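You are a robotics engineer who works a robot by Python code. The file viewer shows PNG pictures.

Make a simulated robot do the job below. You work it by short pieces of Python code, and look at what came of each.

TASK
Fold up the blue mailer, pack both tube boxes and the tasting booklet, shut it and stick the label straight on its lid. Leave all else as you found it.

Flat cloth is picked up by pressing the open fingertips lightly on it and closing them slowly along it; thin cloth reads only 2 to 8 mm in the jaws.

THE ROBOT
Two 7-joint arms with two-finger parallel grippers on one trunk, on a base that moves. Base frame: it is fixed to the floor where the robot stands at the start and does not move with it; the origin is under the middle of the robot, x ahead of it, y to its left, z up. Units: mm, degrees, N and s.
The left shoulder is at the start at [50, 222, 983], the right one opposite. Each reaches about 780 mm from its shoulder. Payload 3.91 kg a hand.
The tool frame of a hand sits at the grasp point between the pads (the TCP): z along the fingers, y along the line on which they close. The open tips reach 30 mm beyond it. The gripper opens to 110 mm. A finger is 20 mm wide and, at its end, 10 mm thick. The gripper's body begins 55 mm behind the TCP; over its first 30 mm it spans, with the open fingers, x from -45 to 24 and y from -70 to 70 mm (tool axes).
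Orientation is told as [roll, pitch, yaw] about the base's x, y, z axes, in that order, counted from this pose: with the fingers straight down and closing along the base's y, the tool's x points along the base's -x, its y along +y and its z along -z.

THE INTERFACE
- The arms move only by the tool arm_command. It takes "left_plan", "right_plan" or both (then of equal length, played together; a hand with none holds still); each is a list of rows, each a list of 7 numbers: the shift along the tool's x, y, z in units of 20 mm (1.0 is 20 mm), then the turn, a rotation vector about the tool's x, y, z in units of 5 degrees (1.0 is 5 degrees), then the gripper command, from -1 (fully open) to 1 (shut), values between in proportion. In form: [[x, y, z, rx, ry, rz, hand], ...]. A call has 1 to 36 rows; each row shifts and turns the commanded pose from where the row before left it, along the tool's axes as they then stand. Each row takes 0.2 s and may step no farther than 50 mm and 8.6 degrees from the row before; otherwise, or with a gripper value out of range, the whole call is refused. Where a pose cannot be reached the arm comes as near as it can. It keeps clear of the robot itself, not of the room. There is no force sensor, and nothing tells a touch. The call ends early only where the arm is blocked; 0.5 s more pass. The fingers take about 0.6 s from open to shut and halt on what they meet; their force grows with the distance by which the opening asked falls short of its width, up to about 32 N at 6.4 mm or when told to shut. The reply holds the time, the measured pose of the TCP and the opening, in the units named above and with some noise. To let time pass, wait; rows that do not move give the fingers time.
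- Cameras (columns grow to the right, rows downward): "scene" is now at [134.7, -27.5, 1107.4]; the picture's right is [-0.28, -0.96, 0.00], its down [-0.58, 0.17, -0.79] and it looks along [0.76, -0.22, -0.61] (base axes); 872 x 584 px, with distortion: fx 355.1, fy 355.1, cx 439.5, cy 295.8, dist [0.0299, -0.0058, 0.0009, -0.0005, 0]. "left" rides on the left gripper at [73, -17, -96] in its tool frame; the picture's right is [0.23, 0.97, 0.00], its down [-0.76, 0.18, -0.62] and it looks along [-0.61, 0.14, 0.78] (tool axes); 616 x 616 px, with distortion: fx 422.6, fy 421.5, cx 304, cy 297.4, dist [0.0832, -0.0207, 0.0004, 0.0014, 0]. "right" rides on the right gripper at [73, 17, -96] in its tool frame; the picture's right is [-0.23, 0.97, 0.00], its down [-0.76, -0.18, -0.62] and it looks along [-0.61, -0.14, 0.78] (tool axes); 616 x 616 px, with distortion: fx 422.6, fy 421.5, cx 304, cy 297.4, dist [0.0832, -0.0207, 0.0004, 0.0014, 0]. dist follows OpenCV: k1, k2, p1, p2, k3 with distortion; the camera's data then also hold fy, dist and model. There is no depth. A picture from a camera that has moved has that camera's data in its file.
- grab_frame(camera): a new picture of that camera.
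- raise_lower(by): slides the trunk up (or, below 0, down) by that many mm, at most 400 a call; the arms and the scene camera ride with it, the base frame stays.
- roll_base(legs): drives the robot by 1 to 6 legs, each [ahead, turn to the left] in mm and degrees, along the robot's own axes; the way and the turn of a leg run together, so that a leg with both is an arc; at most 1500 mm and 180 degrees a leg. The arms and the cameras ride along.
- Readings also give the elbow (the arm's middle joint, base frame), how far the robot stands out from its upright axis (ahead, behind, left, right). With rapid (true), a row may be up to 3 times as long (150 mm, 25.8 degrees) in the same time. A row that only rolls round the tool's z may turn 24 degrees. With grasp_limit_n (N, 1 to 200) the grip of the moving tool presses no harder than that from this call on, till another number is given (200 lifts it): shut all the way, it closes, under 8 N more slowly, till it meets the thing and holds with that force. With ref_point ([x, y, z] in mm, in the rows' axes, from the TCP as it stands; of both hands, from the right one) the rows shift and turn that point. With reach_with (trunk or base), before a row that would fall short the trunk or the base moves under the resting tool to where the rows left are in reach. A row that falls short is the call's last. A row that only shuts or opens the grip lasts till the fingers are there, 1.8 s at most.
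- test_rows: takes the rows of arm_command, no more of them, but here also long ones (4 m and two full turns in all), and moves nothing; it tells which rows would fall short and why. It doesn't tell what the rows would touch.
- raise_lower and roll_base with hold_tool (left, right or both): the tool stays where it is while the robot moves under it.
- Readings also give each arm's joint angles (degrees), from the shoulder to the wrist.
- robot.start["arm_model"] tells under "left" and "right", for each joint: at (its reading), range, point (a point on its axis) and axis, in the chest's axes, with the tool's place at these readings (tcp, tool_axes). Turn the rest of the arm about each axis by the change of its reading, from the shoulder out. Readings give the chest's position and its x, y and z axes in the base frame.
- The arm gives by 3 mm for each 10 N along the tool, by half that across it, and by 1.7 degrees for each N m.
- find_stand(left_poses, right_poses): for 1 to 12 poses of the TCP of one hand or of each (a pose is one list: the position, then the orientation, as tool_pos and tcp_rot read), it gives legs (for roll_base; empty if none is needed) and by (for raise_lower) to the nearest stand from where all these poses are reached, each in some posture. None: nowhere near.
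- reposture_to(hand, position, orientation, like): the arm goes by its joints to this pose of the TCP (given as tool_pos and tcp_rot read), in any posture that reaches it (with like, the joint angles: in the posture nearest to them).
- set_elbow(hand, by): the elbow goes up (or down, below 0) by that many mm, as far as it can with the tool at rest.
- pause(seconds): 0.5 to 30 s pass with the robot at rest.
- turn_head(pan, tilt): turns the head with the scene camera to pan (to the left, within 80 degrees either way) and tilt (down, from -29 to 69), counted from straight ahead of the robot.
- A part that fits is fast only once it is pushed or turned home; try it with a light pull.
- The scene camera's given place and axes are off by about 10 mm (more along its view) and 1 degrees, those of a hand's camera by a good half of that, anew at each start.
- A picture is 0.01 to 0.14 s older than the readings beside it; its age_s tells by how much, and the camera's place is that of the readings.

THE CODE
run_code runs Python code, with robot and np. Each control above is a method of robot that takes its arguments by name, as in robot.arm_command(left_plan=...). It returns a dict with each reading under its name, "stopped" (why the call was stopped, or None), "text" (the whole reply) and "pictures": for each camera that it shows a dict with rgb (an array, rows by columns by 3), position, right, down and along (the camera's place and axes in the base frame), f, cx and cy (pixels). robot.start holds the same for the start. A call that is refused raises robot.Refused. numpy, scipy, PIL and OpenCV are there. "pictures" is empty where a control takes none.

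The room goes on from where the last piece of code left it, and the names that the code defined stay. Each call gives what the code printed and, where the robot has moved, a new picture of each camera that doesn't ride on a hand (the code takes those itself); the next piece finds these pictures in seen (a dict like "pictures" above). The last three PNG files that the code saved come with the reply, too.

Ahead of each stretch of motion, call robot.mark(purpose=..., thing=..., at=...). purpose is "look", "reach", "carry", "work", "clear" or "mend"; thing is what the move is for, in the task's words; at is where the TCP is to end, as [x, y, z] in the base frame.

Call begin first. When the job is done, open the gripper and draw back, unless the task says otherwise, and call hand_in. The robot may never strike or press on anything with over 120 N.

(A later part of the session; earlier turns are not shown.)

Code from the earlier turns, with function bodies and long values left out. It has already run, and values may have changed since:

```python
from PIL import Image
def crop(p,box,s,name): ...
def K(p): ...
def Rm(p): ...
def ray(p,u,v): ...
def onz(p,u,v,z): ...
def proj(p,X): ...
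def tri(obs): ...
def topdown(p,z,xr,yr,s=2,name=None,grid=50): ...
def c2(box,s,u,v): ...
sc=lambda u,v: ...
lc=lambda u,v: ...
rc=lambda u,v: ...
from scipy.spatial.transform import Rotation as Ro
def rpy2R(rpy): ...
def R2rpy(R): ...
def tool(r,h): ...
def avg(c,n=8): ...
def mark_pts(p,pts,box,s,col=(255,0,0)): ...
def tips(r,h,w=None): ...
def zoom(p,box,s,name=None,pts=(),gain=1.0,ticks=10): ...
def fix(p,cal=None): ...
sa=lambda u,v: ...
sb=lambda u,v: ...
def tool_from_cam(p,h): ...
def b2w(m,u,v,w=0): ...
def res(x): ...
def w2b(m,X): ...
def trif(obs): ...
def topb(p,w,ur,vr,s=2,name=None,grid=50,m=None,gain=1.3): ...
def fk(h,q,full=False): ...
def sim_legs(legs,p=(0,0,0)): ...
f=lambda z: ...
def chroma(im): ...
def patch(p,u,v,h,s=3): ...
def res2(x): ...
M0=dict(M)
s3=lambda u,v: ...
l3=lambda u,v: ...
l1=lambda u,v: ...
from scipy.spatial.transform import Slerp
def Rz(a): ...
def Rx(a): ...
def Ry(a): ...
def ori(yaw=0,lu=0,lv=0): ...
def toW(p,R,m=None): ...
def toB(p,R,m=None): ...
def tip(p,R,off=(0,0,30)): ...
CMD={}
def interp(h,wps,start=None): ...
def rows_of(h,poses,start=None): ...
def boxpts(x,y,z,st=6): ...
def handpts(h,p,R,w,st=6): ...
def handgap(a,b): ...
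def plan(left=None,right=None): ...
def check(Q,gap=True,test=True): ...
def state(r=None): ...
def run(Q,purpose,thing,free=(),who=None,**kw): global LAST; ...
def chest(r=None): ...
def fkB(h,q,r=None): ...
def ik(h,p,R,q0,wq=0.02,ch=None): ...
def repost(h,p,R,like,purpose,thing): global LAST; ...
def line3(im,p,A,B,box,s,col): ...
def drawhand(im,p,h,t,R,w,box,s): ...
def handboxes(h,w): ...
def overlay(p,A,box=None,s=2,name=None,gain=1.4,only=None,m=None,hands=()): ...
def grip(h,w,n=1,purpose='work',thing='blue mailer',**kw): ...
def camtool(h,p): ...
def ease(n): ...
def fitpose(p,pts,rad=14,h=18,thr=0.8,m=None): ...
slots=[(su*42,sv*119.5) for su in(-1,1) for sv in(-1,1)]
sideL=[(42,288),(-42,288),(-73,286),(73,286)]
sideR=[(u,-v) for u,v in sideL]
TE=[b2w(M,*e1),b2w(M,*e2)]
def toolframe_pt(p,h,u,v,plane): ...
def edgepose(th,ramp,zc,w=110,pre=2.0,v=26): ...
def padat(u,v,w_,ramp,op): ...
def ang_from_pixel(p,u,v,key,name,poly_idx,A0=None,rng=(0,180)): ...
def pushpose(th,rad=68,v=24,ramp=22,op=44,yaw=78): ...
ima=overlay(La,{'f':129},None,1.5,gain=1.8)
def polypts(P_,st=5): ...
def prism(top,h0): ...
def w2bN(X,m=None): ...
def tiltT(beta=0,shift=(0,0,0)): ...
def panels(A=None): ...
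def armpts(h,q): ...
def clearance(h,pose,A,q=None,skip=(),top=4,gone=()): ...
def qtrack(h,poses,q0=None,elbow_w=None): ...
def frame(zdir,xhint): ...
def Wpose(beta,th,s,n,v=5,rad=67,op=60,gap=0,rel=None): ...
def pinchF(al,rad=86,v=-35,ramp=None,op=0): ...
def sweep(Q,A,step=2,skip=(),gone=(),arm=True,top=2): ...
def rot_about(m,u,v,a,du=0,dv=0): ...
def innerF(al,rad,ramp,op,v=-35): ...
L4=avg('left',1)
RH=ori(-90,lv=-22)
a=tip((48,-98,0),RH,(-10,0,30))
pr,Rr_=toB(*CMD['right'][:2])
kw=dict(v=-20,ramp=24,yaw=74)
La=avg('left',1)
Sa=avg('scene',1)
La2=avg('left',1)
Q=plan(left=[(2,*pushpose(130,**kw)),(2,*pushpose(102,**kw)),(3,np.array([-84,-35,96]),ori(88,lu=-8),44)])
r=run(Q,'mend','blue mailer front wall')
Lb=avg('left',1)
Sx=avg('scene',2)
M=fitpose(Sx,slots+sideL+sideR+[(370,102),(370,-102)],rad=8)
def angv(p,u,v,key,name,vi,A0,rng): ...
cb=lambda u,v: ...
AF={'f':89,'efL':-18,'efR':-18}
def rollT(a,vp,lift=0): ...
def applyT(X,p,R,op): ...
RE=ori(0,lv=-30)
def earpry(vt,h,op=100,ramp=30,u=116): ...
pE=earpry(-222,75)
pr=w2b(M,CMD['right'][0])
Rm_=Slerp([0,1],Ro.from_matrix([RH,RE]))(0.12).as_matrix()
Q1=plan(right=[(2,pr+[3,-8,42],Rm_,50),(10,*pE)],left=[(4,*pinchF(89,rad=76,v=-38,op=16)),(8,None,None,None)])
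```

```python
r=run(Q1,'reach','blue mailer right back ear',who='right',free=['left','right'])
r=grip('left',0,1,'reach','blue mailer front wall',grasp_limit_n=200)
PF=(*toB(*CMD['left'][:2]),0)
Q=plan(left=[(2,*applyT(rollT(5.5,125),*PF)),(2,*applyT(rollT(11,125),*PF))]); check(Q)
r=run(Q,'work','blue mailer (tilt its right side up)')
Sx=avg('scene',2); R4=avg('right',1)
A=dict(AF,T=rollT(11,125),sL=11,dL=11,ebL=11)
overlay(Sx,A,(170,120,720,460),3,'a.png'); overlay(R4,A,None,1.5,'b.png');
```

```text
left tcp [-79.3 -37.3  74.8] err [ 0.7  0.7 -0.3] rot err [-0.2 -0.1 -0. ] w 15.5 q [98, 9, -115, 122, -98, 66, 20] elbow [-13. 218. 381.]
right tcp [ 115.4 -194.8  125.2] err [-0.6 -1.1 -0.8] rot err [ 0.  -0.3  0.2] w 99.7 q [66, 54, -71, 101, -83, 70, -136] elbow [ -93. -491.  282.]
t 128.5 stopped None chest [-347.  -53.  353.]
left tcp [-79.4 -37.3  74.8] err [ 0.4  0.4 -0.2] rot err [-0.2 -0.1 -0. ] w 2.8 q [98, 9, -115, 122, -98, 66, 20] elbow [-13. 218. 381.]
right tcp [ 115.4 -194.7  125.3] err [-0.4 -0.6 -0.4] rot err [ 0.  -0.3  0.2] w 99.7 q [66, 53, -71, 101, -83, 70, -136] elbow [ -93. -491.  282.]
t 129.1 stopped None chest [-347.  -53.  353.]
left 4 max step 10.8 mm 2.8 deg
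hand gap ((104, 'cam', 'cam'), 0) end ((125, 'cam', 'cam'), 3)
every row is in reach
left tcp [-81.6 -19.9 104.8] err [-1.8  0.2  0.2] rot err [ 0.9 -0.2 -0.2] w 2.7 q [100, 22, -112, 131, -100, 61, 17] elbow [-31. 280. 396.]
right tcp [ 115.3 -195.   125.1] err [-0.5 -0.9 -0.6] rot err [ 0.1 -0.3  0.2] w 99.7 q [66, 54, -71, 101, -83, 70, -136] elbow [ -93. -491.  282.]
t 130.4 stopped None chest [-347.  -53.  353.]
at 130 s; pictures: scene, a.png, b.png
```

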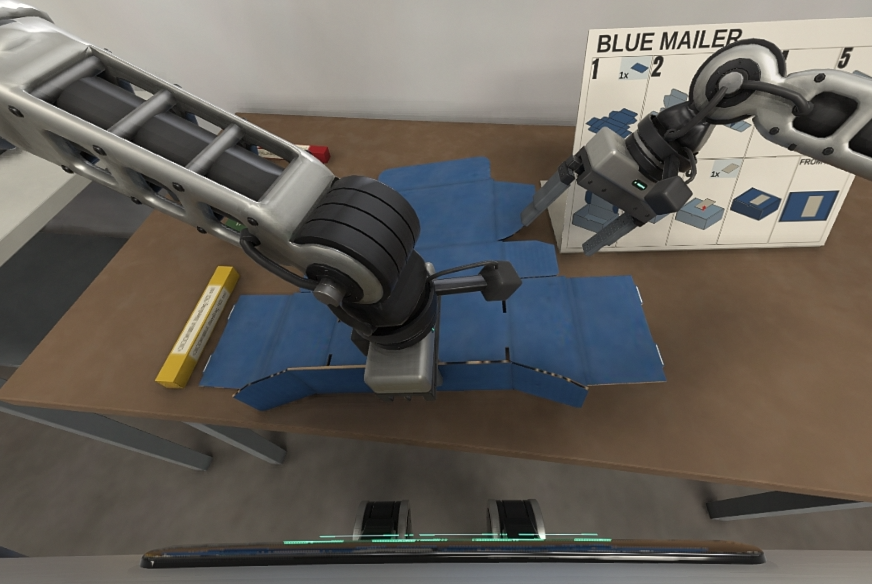

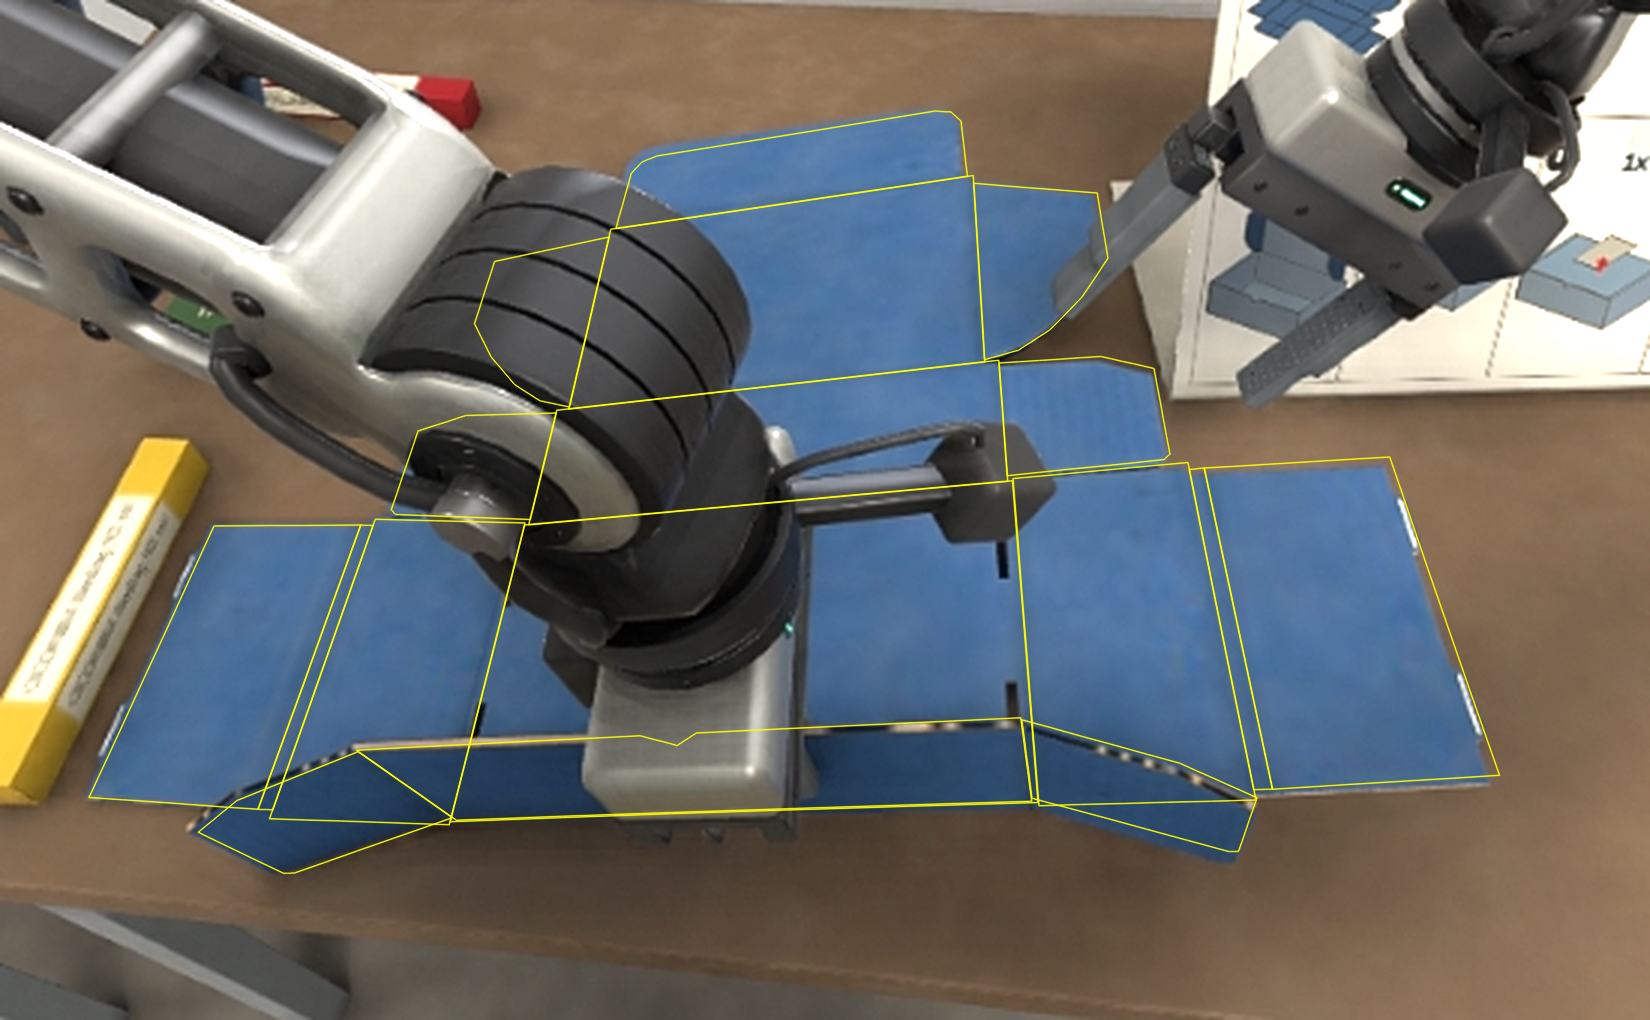

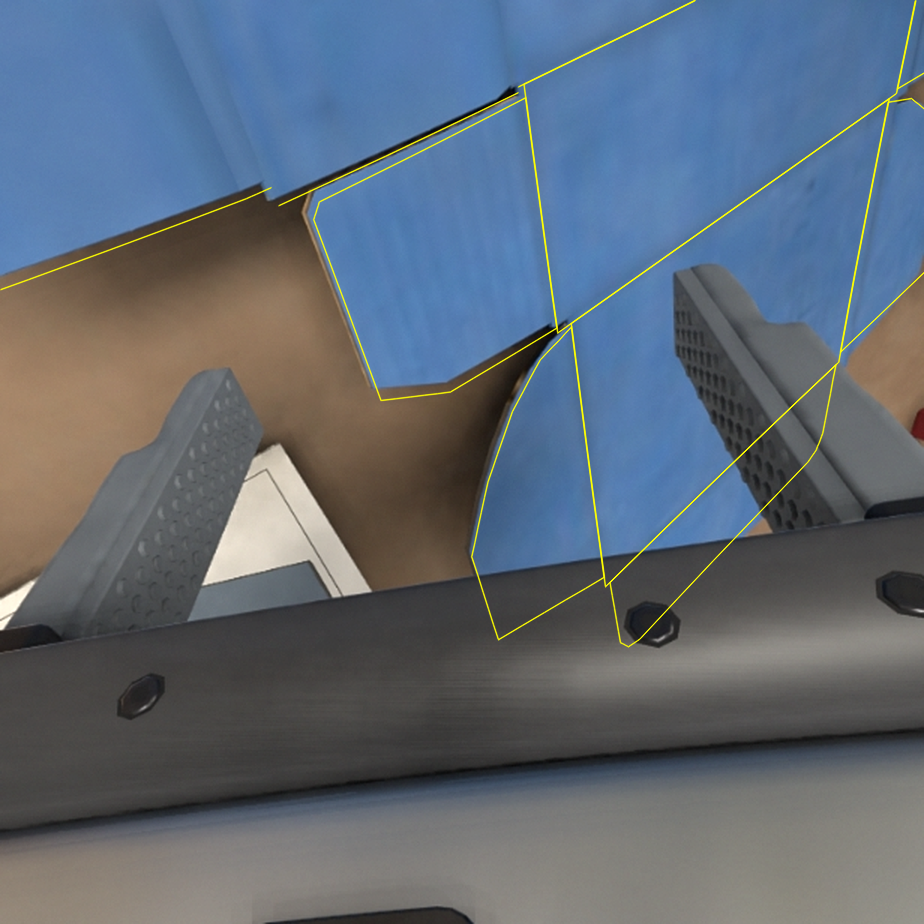

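```python
Qa=plan(right=[(5,*earpry(-170,8)),(3,None,None,None)],left=[(4,None,None,None),(2,*applyT(rollT(5.5,125),*PF)),(2,*PF)])
check(Qa); sweep({'right':Qa['right'][:5]},A,step=1)
r=run(Qa,'reach','blue mailer right back ear',who='right')
Sx=avg('scene',2); R4=avg('right',1)
Mn=fitpose(Sx,slots+sideL+sideR+[(370,102),(370,-102)],rad=8)
overlay(R4,dict(AF,ebR=27),None,1.5,'b.png',m=Mn);
```

```text
left 8 max step 10.8 mm 2.8 deg
right 8 max step 25.1 mm 0.0 deg
hand gap ((68, 'cam', 'cam'), 7) end ((68, 'cam', 'cam'), 7)
every row is in reach
right [(5, 'tip-1', 'table', 4), (9, 'fin-1', 'ebR', 4), (13, 'tip-1', 'ebR', 2), (17, 'tip+1', 'b', 4), (18, 'rail', 'iR', 4), (27, 'fin-1', 'sR', 2), (27, 'tip-1', 'sR', 2), (30, 'tip-1', 'iR', 0)] q_end [  62.   44.  -75.   96.  -91.   63. -133.]
left tcp [-80.3 -38.   74.8] err [-0.5 -0.3 -0.2] rot err [-0.3 -0.   0.1] w 2.7 q [97, 9, -114, 122, -98, 67, 20] elbow [-16. 219. 382.]
right tcp [ 115.7 -143.5   57.8] err [-0.3 -1.8 -1.2] rot err [ 0.1 -0.3  0.2] w 100.6 q [61, 44, -75, 96, -91, 63, -133] elbow [ -72. -456.  250.]
t 132.4 stopped None chest [-347.  -53.  353.]
shift [1.91 1.1  0.14] n 9 [((42.0, 119.5), (-0.9, -0.8)), ((42.0, 288.0), (1.7, 3.3)), ((-73.0, 286.0), (-0.7, 2.1)), ((73.0, 286.0), (2.1, 3.2)), ((42.0, -288.0), (-0.3, -0.8)), ((-42.0, -288.0), (0.2, -1.2)), ((-73.0, -286.0), (0.1, -1.1)), ((73.0, -286.0), (0.4, -0.8)), ((370.0, -102.0), (-2.0, 0.7))]
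at 132 s; pictures: scene, b.png
```

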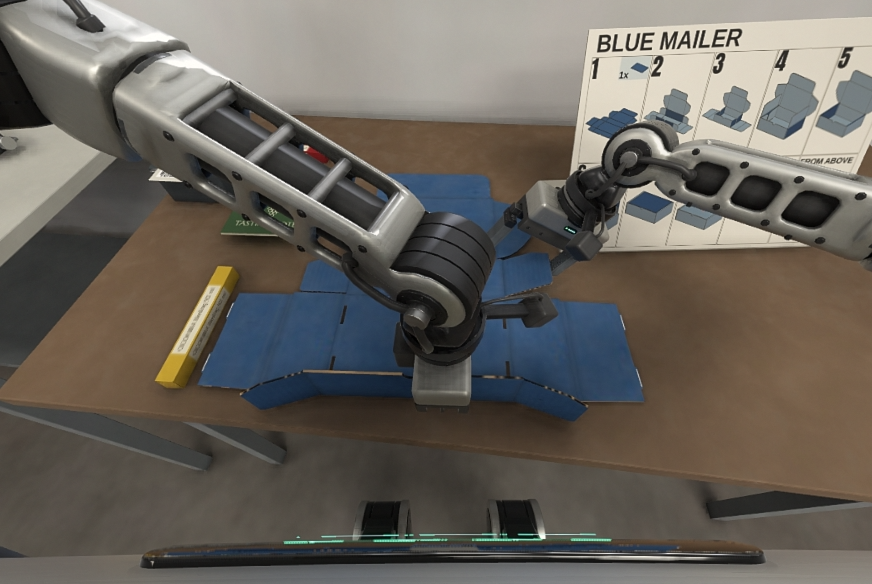

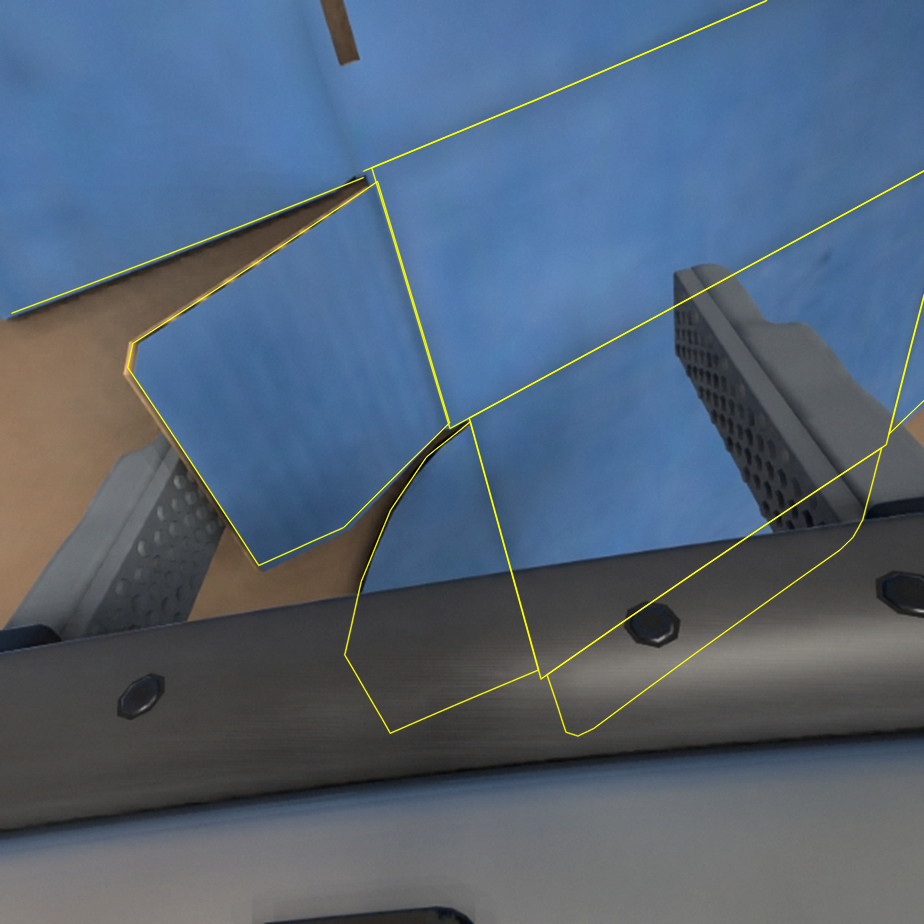

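```python
RHL=ori(90,lv=33); aL=tip((8,-28,0),RHL,(-10,0,30))
pl=w2b(M,CMD['left'][0])
Q1=plan(left=[(1,pl+[0,0,6],None,24),(3,pl+[4,6,48],ori(90,lu=-1,lv=7),40),(3,[-12,-14,100],ori(90,lv=24),60),(3,aL+[0,2,12],RHL,66),(2,aL+[0,0,-10],RHL,66)])
check(Q1); sweep(Q1,dict(AF,ebR=27),step=1,skip=[('tip','table'),('tip','base')])
def earpush(ph,ramp,d,op,u=116,lu=0):
    R=ori(0,lv=-ramp,lu=lu); t=np.radians(ph); es=np.array([0,-np.cos(t),np.sin(t)]); en=np.array([0,-np.sin(t),-np.cos(t)]); Hh=np.array([u,-122.7,-0.9])
    if ph<90-ramp: return Hh+74.3*es+0.9*en-R@[0,-op/2,30-d],R,op
    return Hh+(74.3-d)*es+0.9*en-R@[0,-op/2,30],R,op
Q2=plan(right=[(2,*earpush(45,29,22,84)),(2,*earpush(68,27,16,66)),(2,*earpush(96,24,13,50)),(2,*earpush(126,21,13,44)),(2,*earpush(150,18,13,44))])
print(min(handgap(Q1['left'][-1],q) for q in Q2['right']))
sweep(Q2,lambda i:dict(AF,ebR=np.interp(i,[-1,1,3,5,7,9],[27,45,68,96,126,150])),step=1)
```

```text
left 12 max step 30.2 mm 5.7 deg
hand gap ((69, 'cam', 'cam'), 0) end ((76, 'cam', 'rail'), 11)
every row is in reach
left [(11, 'fin-1', 'f', 0), (11, 'tip+1', 'f', 4), (11, 'tip-1', 'f', 0), (13, 'fin+1', 'base', 11), (13, 'fin+1', 'f', 0), (13, 'fin-1', 'base', 11), (15, 'fin+1', 'table', 11), (15, 'fin-1', 'table', 11)] q_end [  80.   34. -113.  109.  -97.   35.  -20.]
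(6, 'cam', 'cam')
right [(1, 'fin-1', 'ebR', 0), (2, 'tip-1', 'ebR', 1), (15, 'tip-1', 'table', 0), (28, 'tip-1', 'b', 9), (29, 'tip-1', 'sR', 0), (32, 'tip+1', 'ebR', 7), (39, 'fin+1', 'ebR', 7)] q_end [  69.   26.  -82.   90. -101.   73. -116.]
at 132 s; pictures: scene
```

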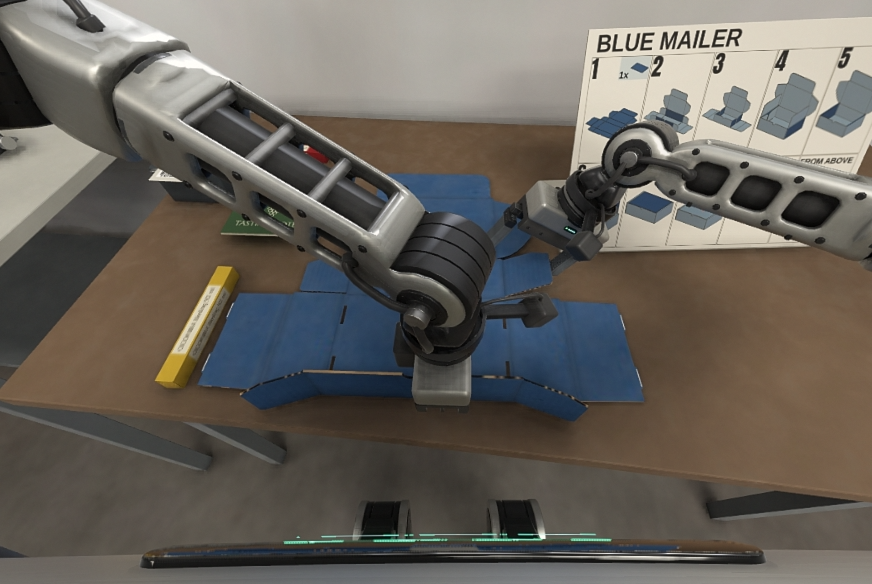

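```python
RHL=ori(90,lv=37); aL=tip((4,-26,0),RHL,(-10,0,30))
Q1=plan(left=[(1,pl+[0,0,6],None,24),(3,pl+[4,6,48],ori(90,lu=-1,lv=7),40),(3,[-12,-14,100],ori(90,lv=26),60),(3,aL+[0,2,12],RHL,66),(2,aL+[0,0,-9.5],RHL,66)])
r=run(Q1,'reach','blue mailer (hold its base down)')
Sx=avg('scene',2); M=fitpose(Sx,slots+sideL+sideR+[(370,102),(370,-102)],rad=8)
R4=avg('right',1); ima=overlay(R4,dict(AF,ebR=27),None,1.5)
Q2=plan(right=[(2,*earpush(45,29,22,84)),(2,*earpush(68,27,16,66,lu=3)),(2,*earpush(96,25,13,50,lu=9)),(2,*earpush(126,23,13,44,lu=14)),(2,*earpush(148,21,13,44,lu=17))])
check(Q2); Image.fromarray(ima).save('a.png')
```

```text
left tcp [  4.1 -15.3  30.8] err [ 0.1  0.6 10.4] rot err [-0.7 -0.1  0.1] w 67.9 q [79, 38, -112, 111, -93, 31, -25] elbow [-76. 353. 297.]
right tcp [ 116.  -141.5   58.4] err [ 0.   0.2 -0.6] rot err [ 0.  -0.4  0.2] w 100.6 q [62, 44, -76, 96, -90, 62, -133] elbow [ -74. -453.  252.]
t 135.7 stopped None chest [-347.  -52.  351.]
Traceback (most recent call last):
  File "code58", line 5, in <module>
    Sx=avg('scene',2); M=fitpose(Sx,slots+sideL+sideR+[(370,102),(370,-102)],rad=8)
                         ~~~~~~~^^^^^^^^^^^^^^^^^^^^^^^^^^^^^^^^^^^^^^^^^^^^^^^^^^^
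  File "code25", line 15, in fitpose
    s=least_squares(f,[0,0,0],loss='soft_l1'); print('shift',s.x.round(2),'n',len(A),[(tuple(a),tuple(e)) for a,e in zip(A.tolist(),(-f(s.x)).reshape(-1,2).round(1).tolist())])
  File "code25", line 14, in <lambda>
    f=lambda x:(A@Rz(x[2])[:2,:2].T+x[:2]-B).ravel()
                ~^~~~~~~~~~~~~~~~~~
ValueError: matmul: Input operand 1 has a mismatch in its core dimension 0, with gufunc signature (n?,k),(k,m?)->(n?,m?) (size 2 is different from 0)
at 136 s; pictures: scene
```

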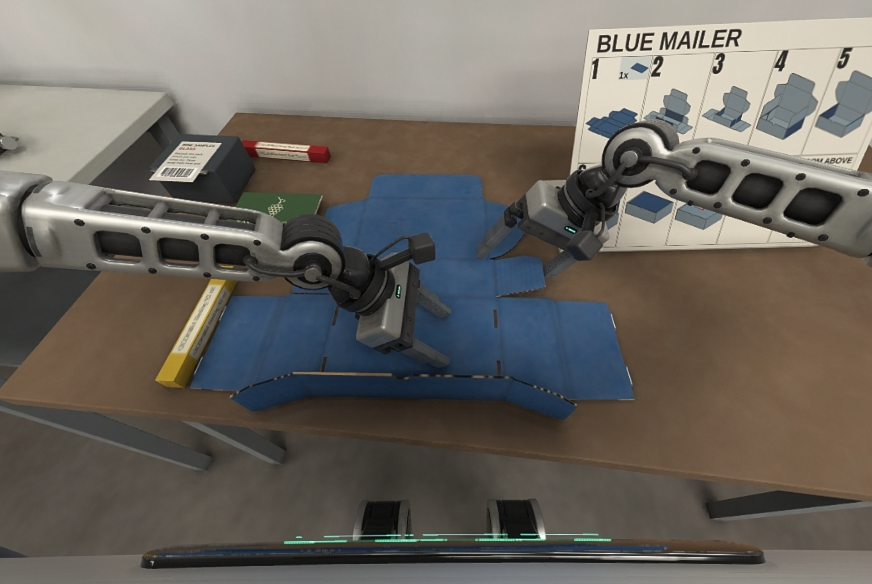

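```python
Mg=rot_about(M,0,0,0,0,13)
M=fitpose(Sx,slots+sideL+sideR+[(370,102),(370,-102)],rad=10,m=Mg); state()
R4=avg('right',1); ima=overlay(R4,dict(AF,ebR=18),None,1.5)
imb=overlay(Sx,AF,(140,250,294,404),6)
q=fix(Sx); Y=[b2w(M0,*p) for p in[(-102,353.4,21),(-104,329.9,21),(84,312.3,21),(86.9,335.9,21)]]
for i in range(4): line3(imb,q,Y[i],Y[(i+1)%4],(140,250),6,(255,0,0))
Image.fromarray(np.hstack([ima,imb])).save('a.png'); print(w2bN(Y).round(0))
```

```text
shift [-0.47 -0.5   0.84] n 11 [((42.0, -119.5), (-0.1, -0.1)), ((42.0, 119.5), (-3.2, -0.9)), ((42.0, 288.0), (1.0, -0.2)), ((-73.0, 286.0), (0.3, 0.7)), ((73.0, 286.0), (0.2, -0.3)), ((42.0, -288.0), (-0.1, 0.3)), ((-42.0, -288.0), (0.2, 0.1)), ((-73.0, -286.0), (0.8, 0.2)), ((73.0, -286.0), (0.4, 0.1)), ((370.0, 102.0), (-0.9, -0.4)), ((370.0, -102.0), (-0.8, 0.4))]
left tcp [  4.2 -27.9  30.8] err [ 0.1  0.6 10.4] rot err [-0.7 -0.1  0.1] w 67.9 q [79, 38, -112, 111, -93, 31, -25] elbow [-71. 341. 297.]
right tcp [ 114.2 -155.7   58.4] err [ 0.   0.2 -0.6] rot err [-0.  -0.4  0.2] w 100.6 q [62, 44, -76, 96, -90, 62, -133] elbow [ -81. -465.  252.]
t 135.7 stopped None chest [-347.  -60.  351.]
[[-71. 320.  20.]
 [-71. 296.  20.]
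 [118. 292.  20.]
 [119. 316.  20.]]
at 136 s; pictures: a.png
```

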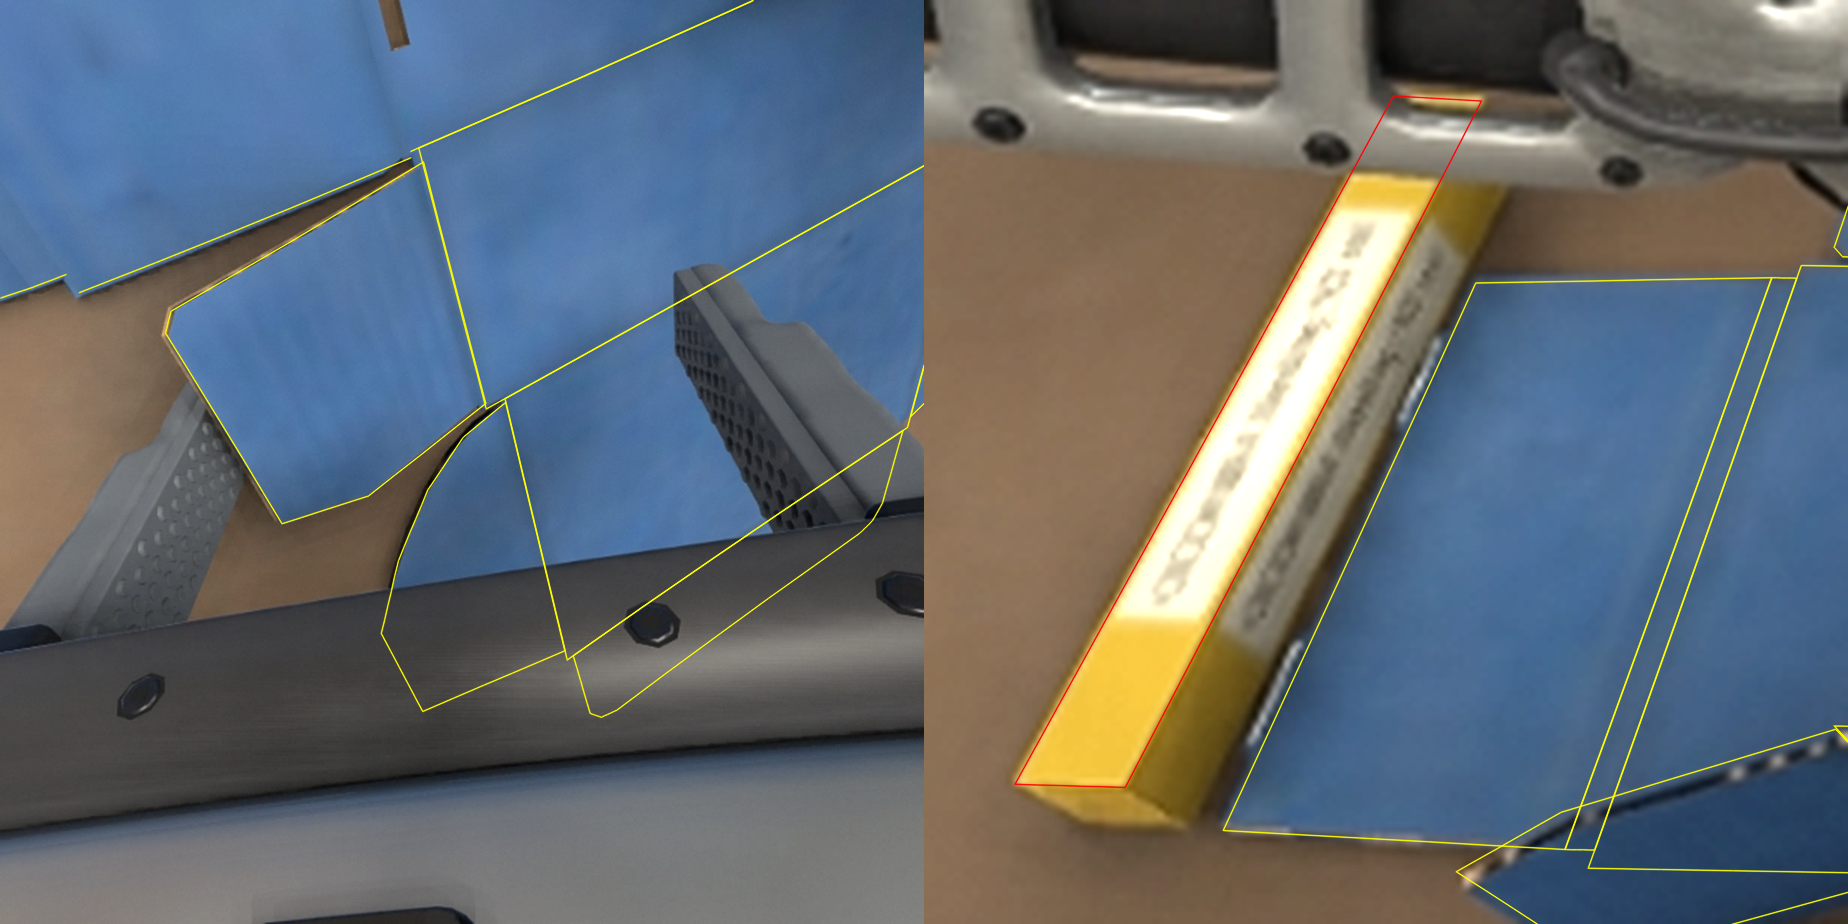

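```python
Q2=plan(right=[(2,*earpush(40,29,22,86)),(2,*earpush(66,27,17,68,lu=3)),(2,*earpush(96,25,13,50,lu=9)),(2,*earpush(126,23,13,44,lu=14)),(2,*earpush(148,21,13,44,lu=17))])
check(Q2)
r=run(Q2,'work','blue mailer right back ear')
r=robot.pause(seconds=6); LAST=r; Ra=avg('right',1); La=avg('left',1)
RP0=ori(0,lu=30); cP=np.array([126,-122.7,47.]); pP0=cP-RP0@[0,0,-6]
print(pP0)
Q3=plan(right=[(2,*earpush(124,19,13,48,lu=19)),(2,*earpush(98,13,14,56,lu=23)),(3,pP0+[3,0,6],ori(0,lu=28,lv=-3),64)]); check(Q3)
r=run(Q3,'work','blue mailer right back ear')
Rb=avg('right',1); Lb=avg('left',1)
Image.fromarray(np.hstack([overlay(Ra,dict(AF,ebR=149),None,1.5,only=['ebR','b']),overlay(Rb,dict(AF,ebR=90),None,1.5,only=['ebR','b'])])).save('a.png')
```

```text
right 10 max step 16.2 mm 3.2 deg
hand gap ((36, 'cam', 'cam'), 9) end ((36, 'cam', 'cam'), 9)
every row is in reach
left tcp [  4.  -28.   30.7] err [-0.   0.5 10.3] rot err [-0.7 -0.1  0.1] w 67.3 q [79, 38, -112, 111, -93, 31, -25] elbow [-71. 341. 297.]
right tcp [124.  -60.3  66.6] err [-0.8  0.7 -0.4] rot err [ 0.1 -0.3 -0.2] w 44.4 q [70, 18, -80, 69, -82, 82, -133] elbow [ -12. -340.  254.]
t 138.6 stopped None chest [-347.  -59.  351.]
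[ 123.         -122.7          41.80384758]
right 7 max step 24.4 mm 3.7 deg
hand gap ((44, 'cam', 'cam'), 0) end ((61, 'cam', 'cam'), 6)
every row is in reach
left tcp [  4.  -28.1  30.7] err [-0.   0.4 10.3] rot err [-0.7 -0.1  0.1] w 67.2 q [79, 38, -112, 111, -93, 31, -25] elbow [-71. 341. 297.]
right tcp [ 124.1 -122.6   47.2] err [-1.9  0.1 -0.6] rot err [-0.   0.2 -0. ] w 63.5 q [73, 12, -86, 53, -82, 99, -137] elbow [  -5. -314.  265.]
t 146.8 stopped None chest [-347.  -59.  351.]
at 147 s; pictures: scene, a.png
```

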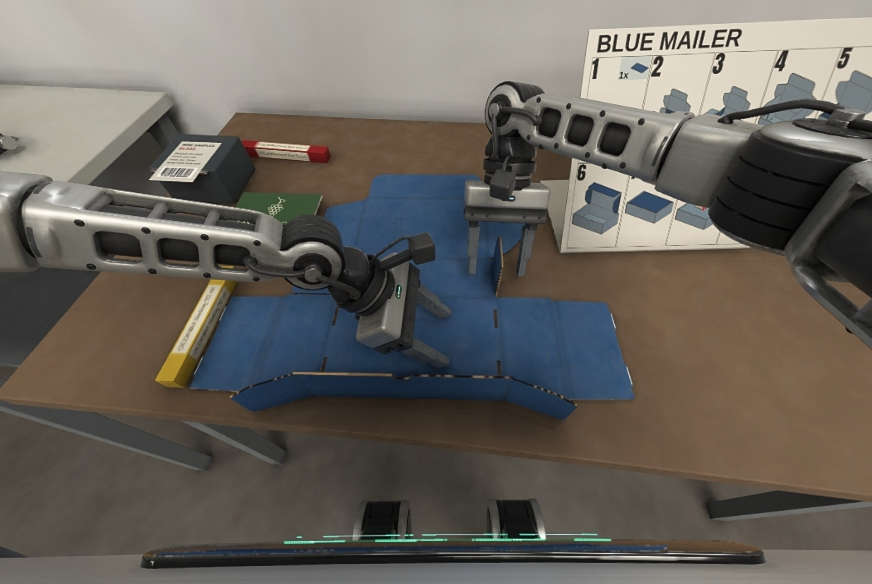

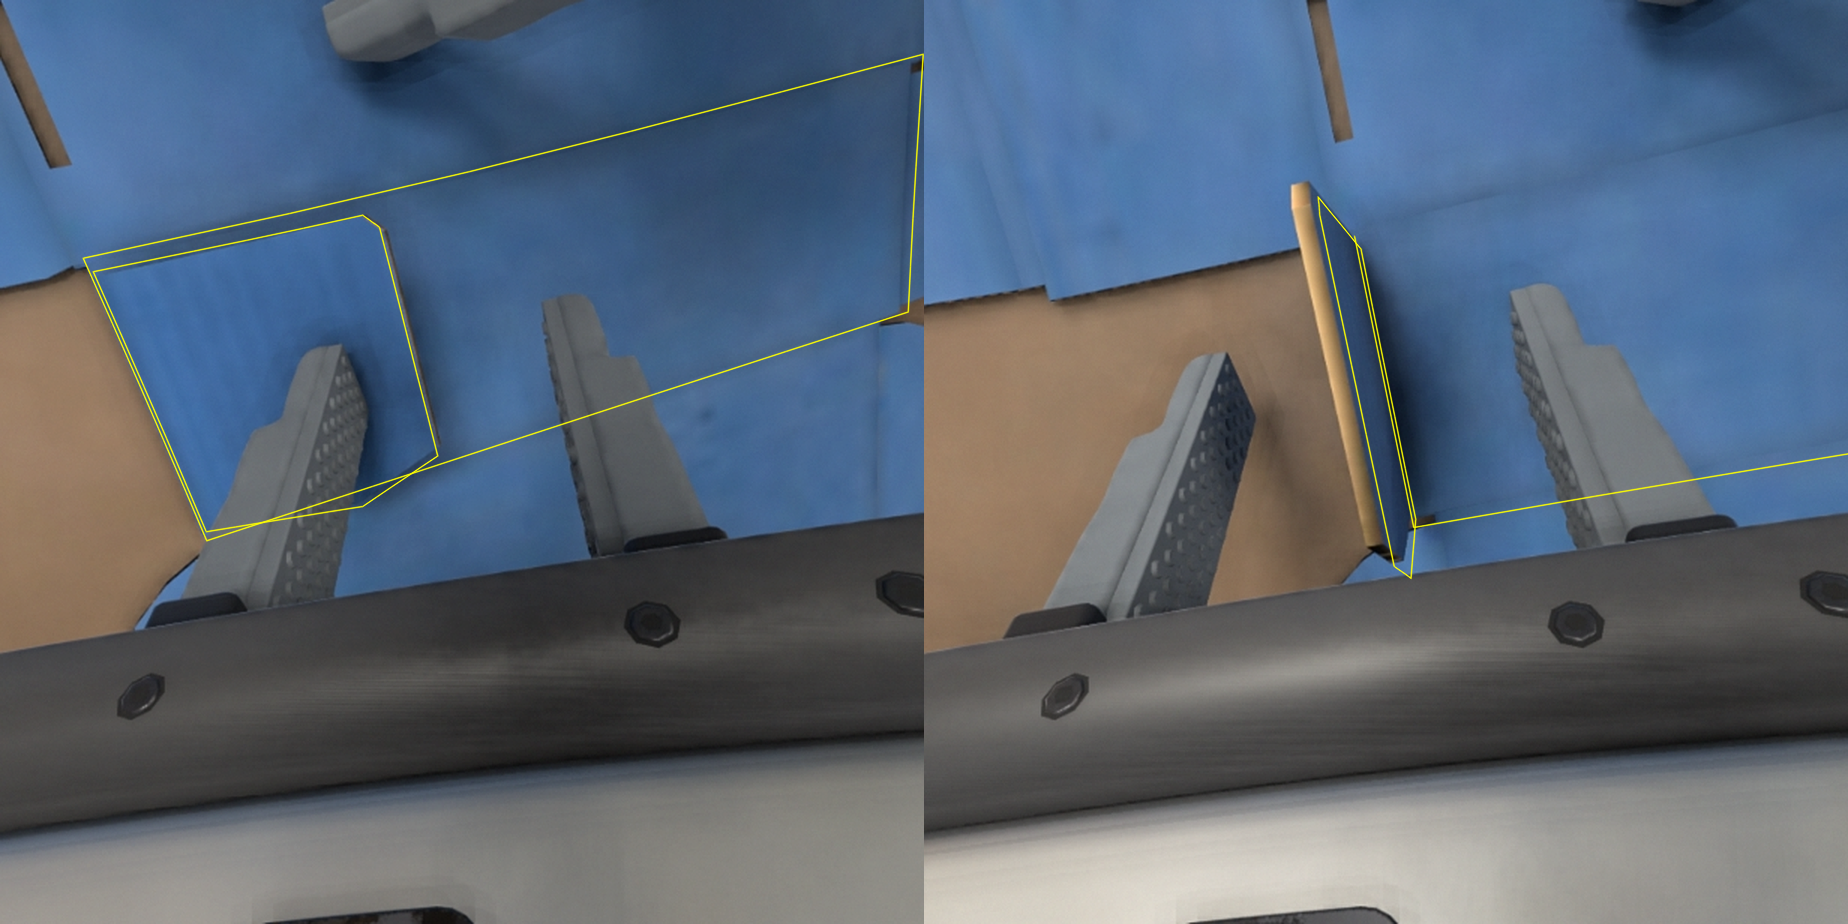

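```python
def earhold(th,lean=None,dw=0):
    lean=30-48*th/90 if lean is None else lean; R=ori(0,lu=lean)
    c=np.array([78.7,-122.7,-0.9])+Ry(-th)@np.array([45.8,0,46.]); return c-R@[0,0,3]+[0,0,dw],R,0
p,R,_=earhold(0); print(p)
Qp=plan(right=[(1,p,R,20)])
r=run(Qp,'reach','blue mailer right back ear'); r=grip('right',0,1,'reach','blue mailer right back ear')
seq=[(*toW(*earhold(89*s)[:2]),0) for s in ease(13)]
Q={'right':seq}; check(Q)
sweep(Q,lambda i:dict(AF,ebR=90,b=89*ease(13)[i]),step=2,skip=[('tip','ebR'),('fin','ebR')])
print(clearance('left',CMD['left'],dict(AF,ebR=90,b=90),LAST['left_joint angles'],skip=[('tip','table'),('tip','base'),('fin','table'),('fin','base')]))
```

```text
[ 126.         -122.7          47.69807621]
left tcp [  4.  -28.1  30.7] err [-0.   0.4 10.3] rot err [-0.8 -0.1  0.1] w 67.2 q [79, 38, -112, 111, -93, 31, -25] elbow [-71. 341. 297.]
right tcp [ 124.2 -123.2   46.6] err [-1.8 -0.5 -1.1] rot err [-0.2  0.1 -0. ] w 19.4 q [74, 9, -88, 48, -82, 102, -138] elbow [  -3. -297.  268.]
t 147.4 stopped None chest [-347.  -59.  351.]
left tcp [  4.  -28.2  30.7] err [-0.   0.3 10.3] rot err [-0.8 -0.1  0.1] w 67.3 q [79, 38, -112, 111, -93, 31, -25] elbow [-71. 341. 297.]
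right tcp [ 124.1 -123.    46.6] err [-1.9 -0.3 -1.1] rot err [-0.1  0.1 -0.1] w 2.5 q [74, 9, -88, 48, -82, 102, -138] elbow [  -3. -297.  269.]
t 147.7 stopped None chest [-347.  -59.  351.]
right 13 max step 11.9 mm 5.5 deg
hand gap ((15, 'cam', 'body'), 7) end ((15, 'cam', 'body'), 12)
every row is in reach
right [(17, 'tip+1', 'b', 0), (17, 'tip+1', 'base', 12), (17, 'tip+1', 'sR', 12), (17, 'tip-1', 'b', 0), (17, 'tip-1', 'base', 12), (17, 'tip-1', 'sR', 12), (20, 'tip+1', 'table', 0), (20, 'tip-1', 'table', 0)] q_end [  72.   32.  -97.  119. -129.   85.  -86.]
[(19, 'body', 'b'), (19, 'body', 'lid'), (19, 'rail', 'b'), (19, 'rail', 'lid')]
at 148 s; pictures: scene
```

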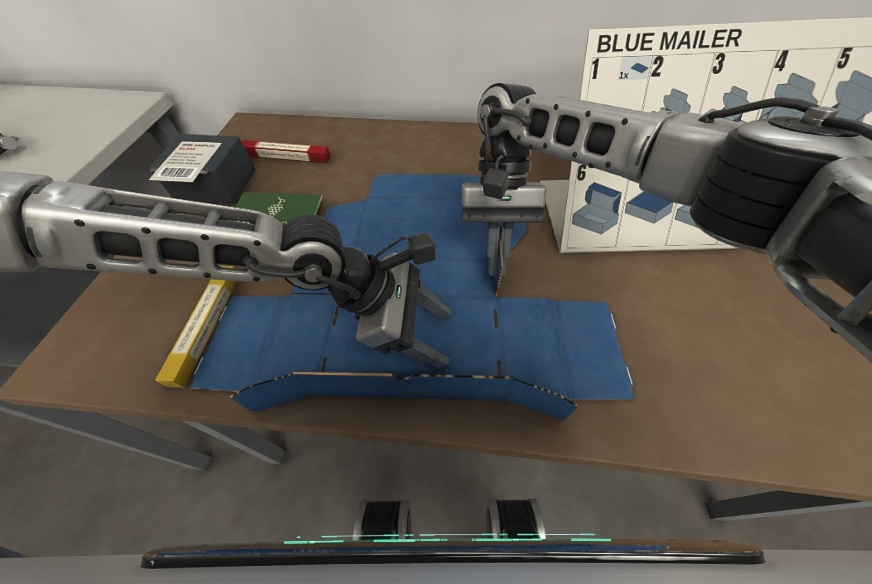

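```python
import inspect
print(M, M0)
print(CMD)
p=avg('scene',3)
from PIL import Image
Image.fromarray(p['rgb'].astype(np.uint8)).resize((1744,1168)).save('s.png')
```

```text
{'x': np.float64(635.5838891020364), 'y': np.float64(-225.03059493668417), 'yaw': np.float64(-10.350371471921212), 'z': 781.5720321059324, 'W': np.float64(161.48588871970114), 'Lc': np.float64(247.67677851430847), 'us': np.float64(41.925295186864005), 'vs': np.float64(119.78970792858374), 'ui': np.float64(72.86410817382965), 'vi': np.float64(287.2516123215575), 'vt': np.float64(289.3150328935121), 'un': np.float64(145.73321402277574), 'uf': np.float64(156.86722103294883), 'vf': np.float64(123.42095677077991), 'pa': np.float64(9.483796462453455), 'pz': np.float64(29.92715351113914), 'ue': np.float64(80.30209746365409), 've': np.float64(204.85537215934713)} {'x': np.float64(685.635381736465), 'y': np.float64(-260.20266869581826), 'yaw': np.float64(-6.359045317119554), 'z': 780.2720321059325, 'W': np.float64(161.48588871970114), 'Lc': np.float64(247.67677851430847), 'us': np.float64(41.925295186864005), 'vs': np.float64(119.78970792858374), 'ui': np.float64(72.86410817382965), 'vi': np.float64(287.2516123215575), 'vt': np.float64(289.3150328935121), 'un': np.float64(145.73321402277574), 'uf': np.float64(156.86722103294883), 'vf': np.float64(123.42095677077991), 'pa': np.float64(9.483796462453455), 'pz': np.float64(29.92715351113914), 'ue': np.float64(80.30209746365409), 've': np.float64(204.85537215934713)}
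{'left': [array([ 634.44876352, -253.78391255,  802.04924764]), array([[-1.54978081e-01, -9.80990931e-01, -1.16784361e-01],
       [-7.83454193e-01,  1.94053582e-01, -5.90375080e-01],
       [ 6.01815023e-01, -5.55111512e-17, -7.98635510e-01]]), np.float64(66.0)], 'right': [array([ 737.48839316, -368.37201272,  829.27010832]), array([[-0.85193297,  0.17966713, -0.49186373],
       [ 0.1555963 ,  0.98372746,  0.08983356],
       [ 0.5       ,  0.        , -0.8660254 ]]), 0]}
at 148 s; pictures: s.png
```

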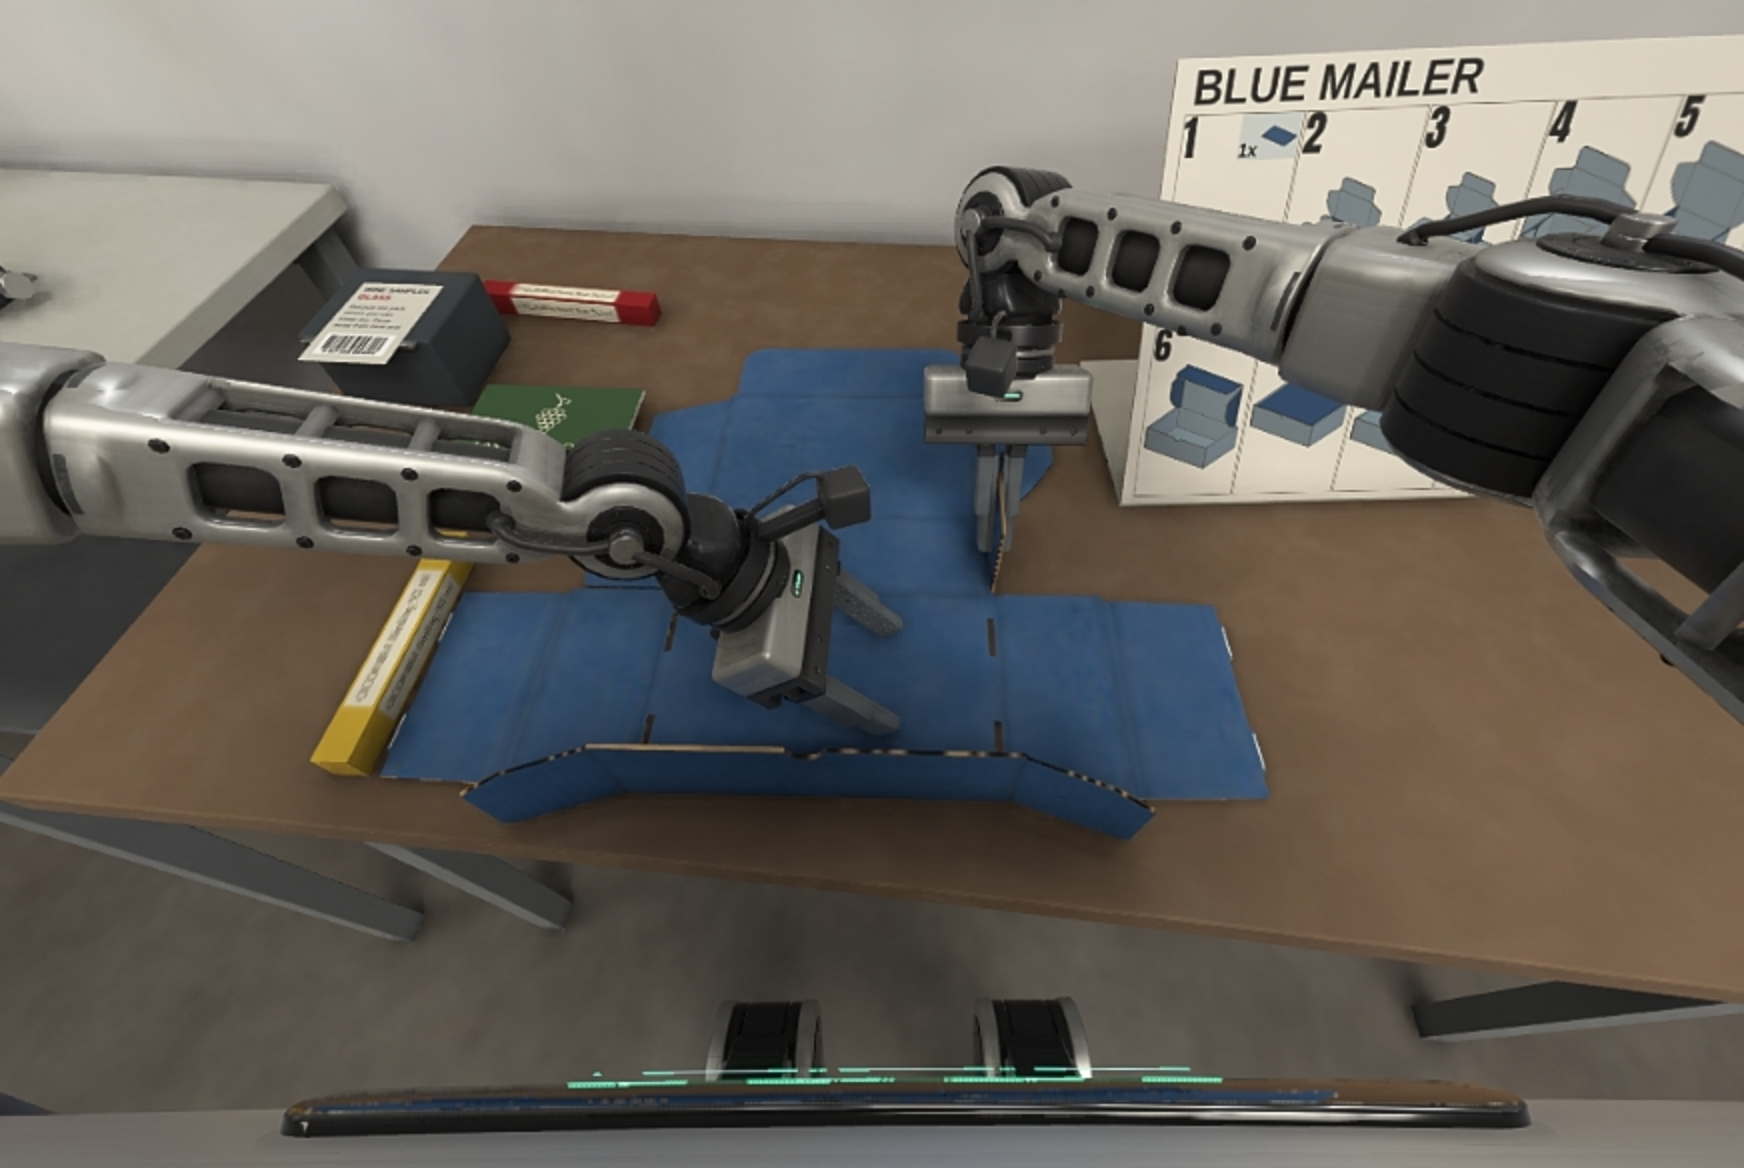

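```python
Q={'right':[(*toW(*earhold(89*s)[:2]),0) for s in ease(13)]}
check(Q)
r=run(Q,'work','blue mailer back wall')
p=avg('scene',3)
Image.fromarray(p['rgb'].astype(np.uint8)).resize((1744,1168)).save('s.png')
pr=avg('right',2); pl=avg('left',2)
Image.fromarray(np.hstack([pl['rgb'],pr['rgb']]).astype(np.uint8)).resize((1848,924)).save('h.png')
```

```text
right 13 max step 11.9 mm 5.5 deg
hand gap ((15, 'cam', 'body'), 7) end ((15, 'cam', 'body'), 12)
every row is in reach
left tcp [ -2.4 -30.7  31.5] err [-6.5 -2.2 11.1] rot err [-0.9  0.1 -1.1] w 65.0 q [79, 38, -112, 112, -93, 32, -26] elbow [-71. 340. 298.]
right tcp [  38.9 -126.6   58.1] err [ 6.3 -3.9  9.6] rot err [-0.2 -2.6 -1.7] w 3.0 q [74, 32, -98, 120, -130, 85, -84] elbow [ -30. -411.  277.]
t 150.8 stopped None chest [-350.  -62.  353.]
at 151 s; pictures: scene, s.png, h.png
```

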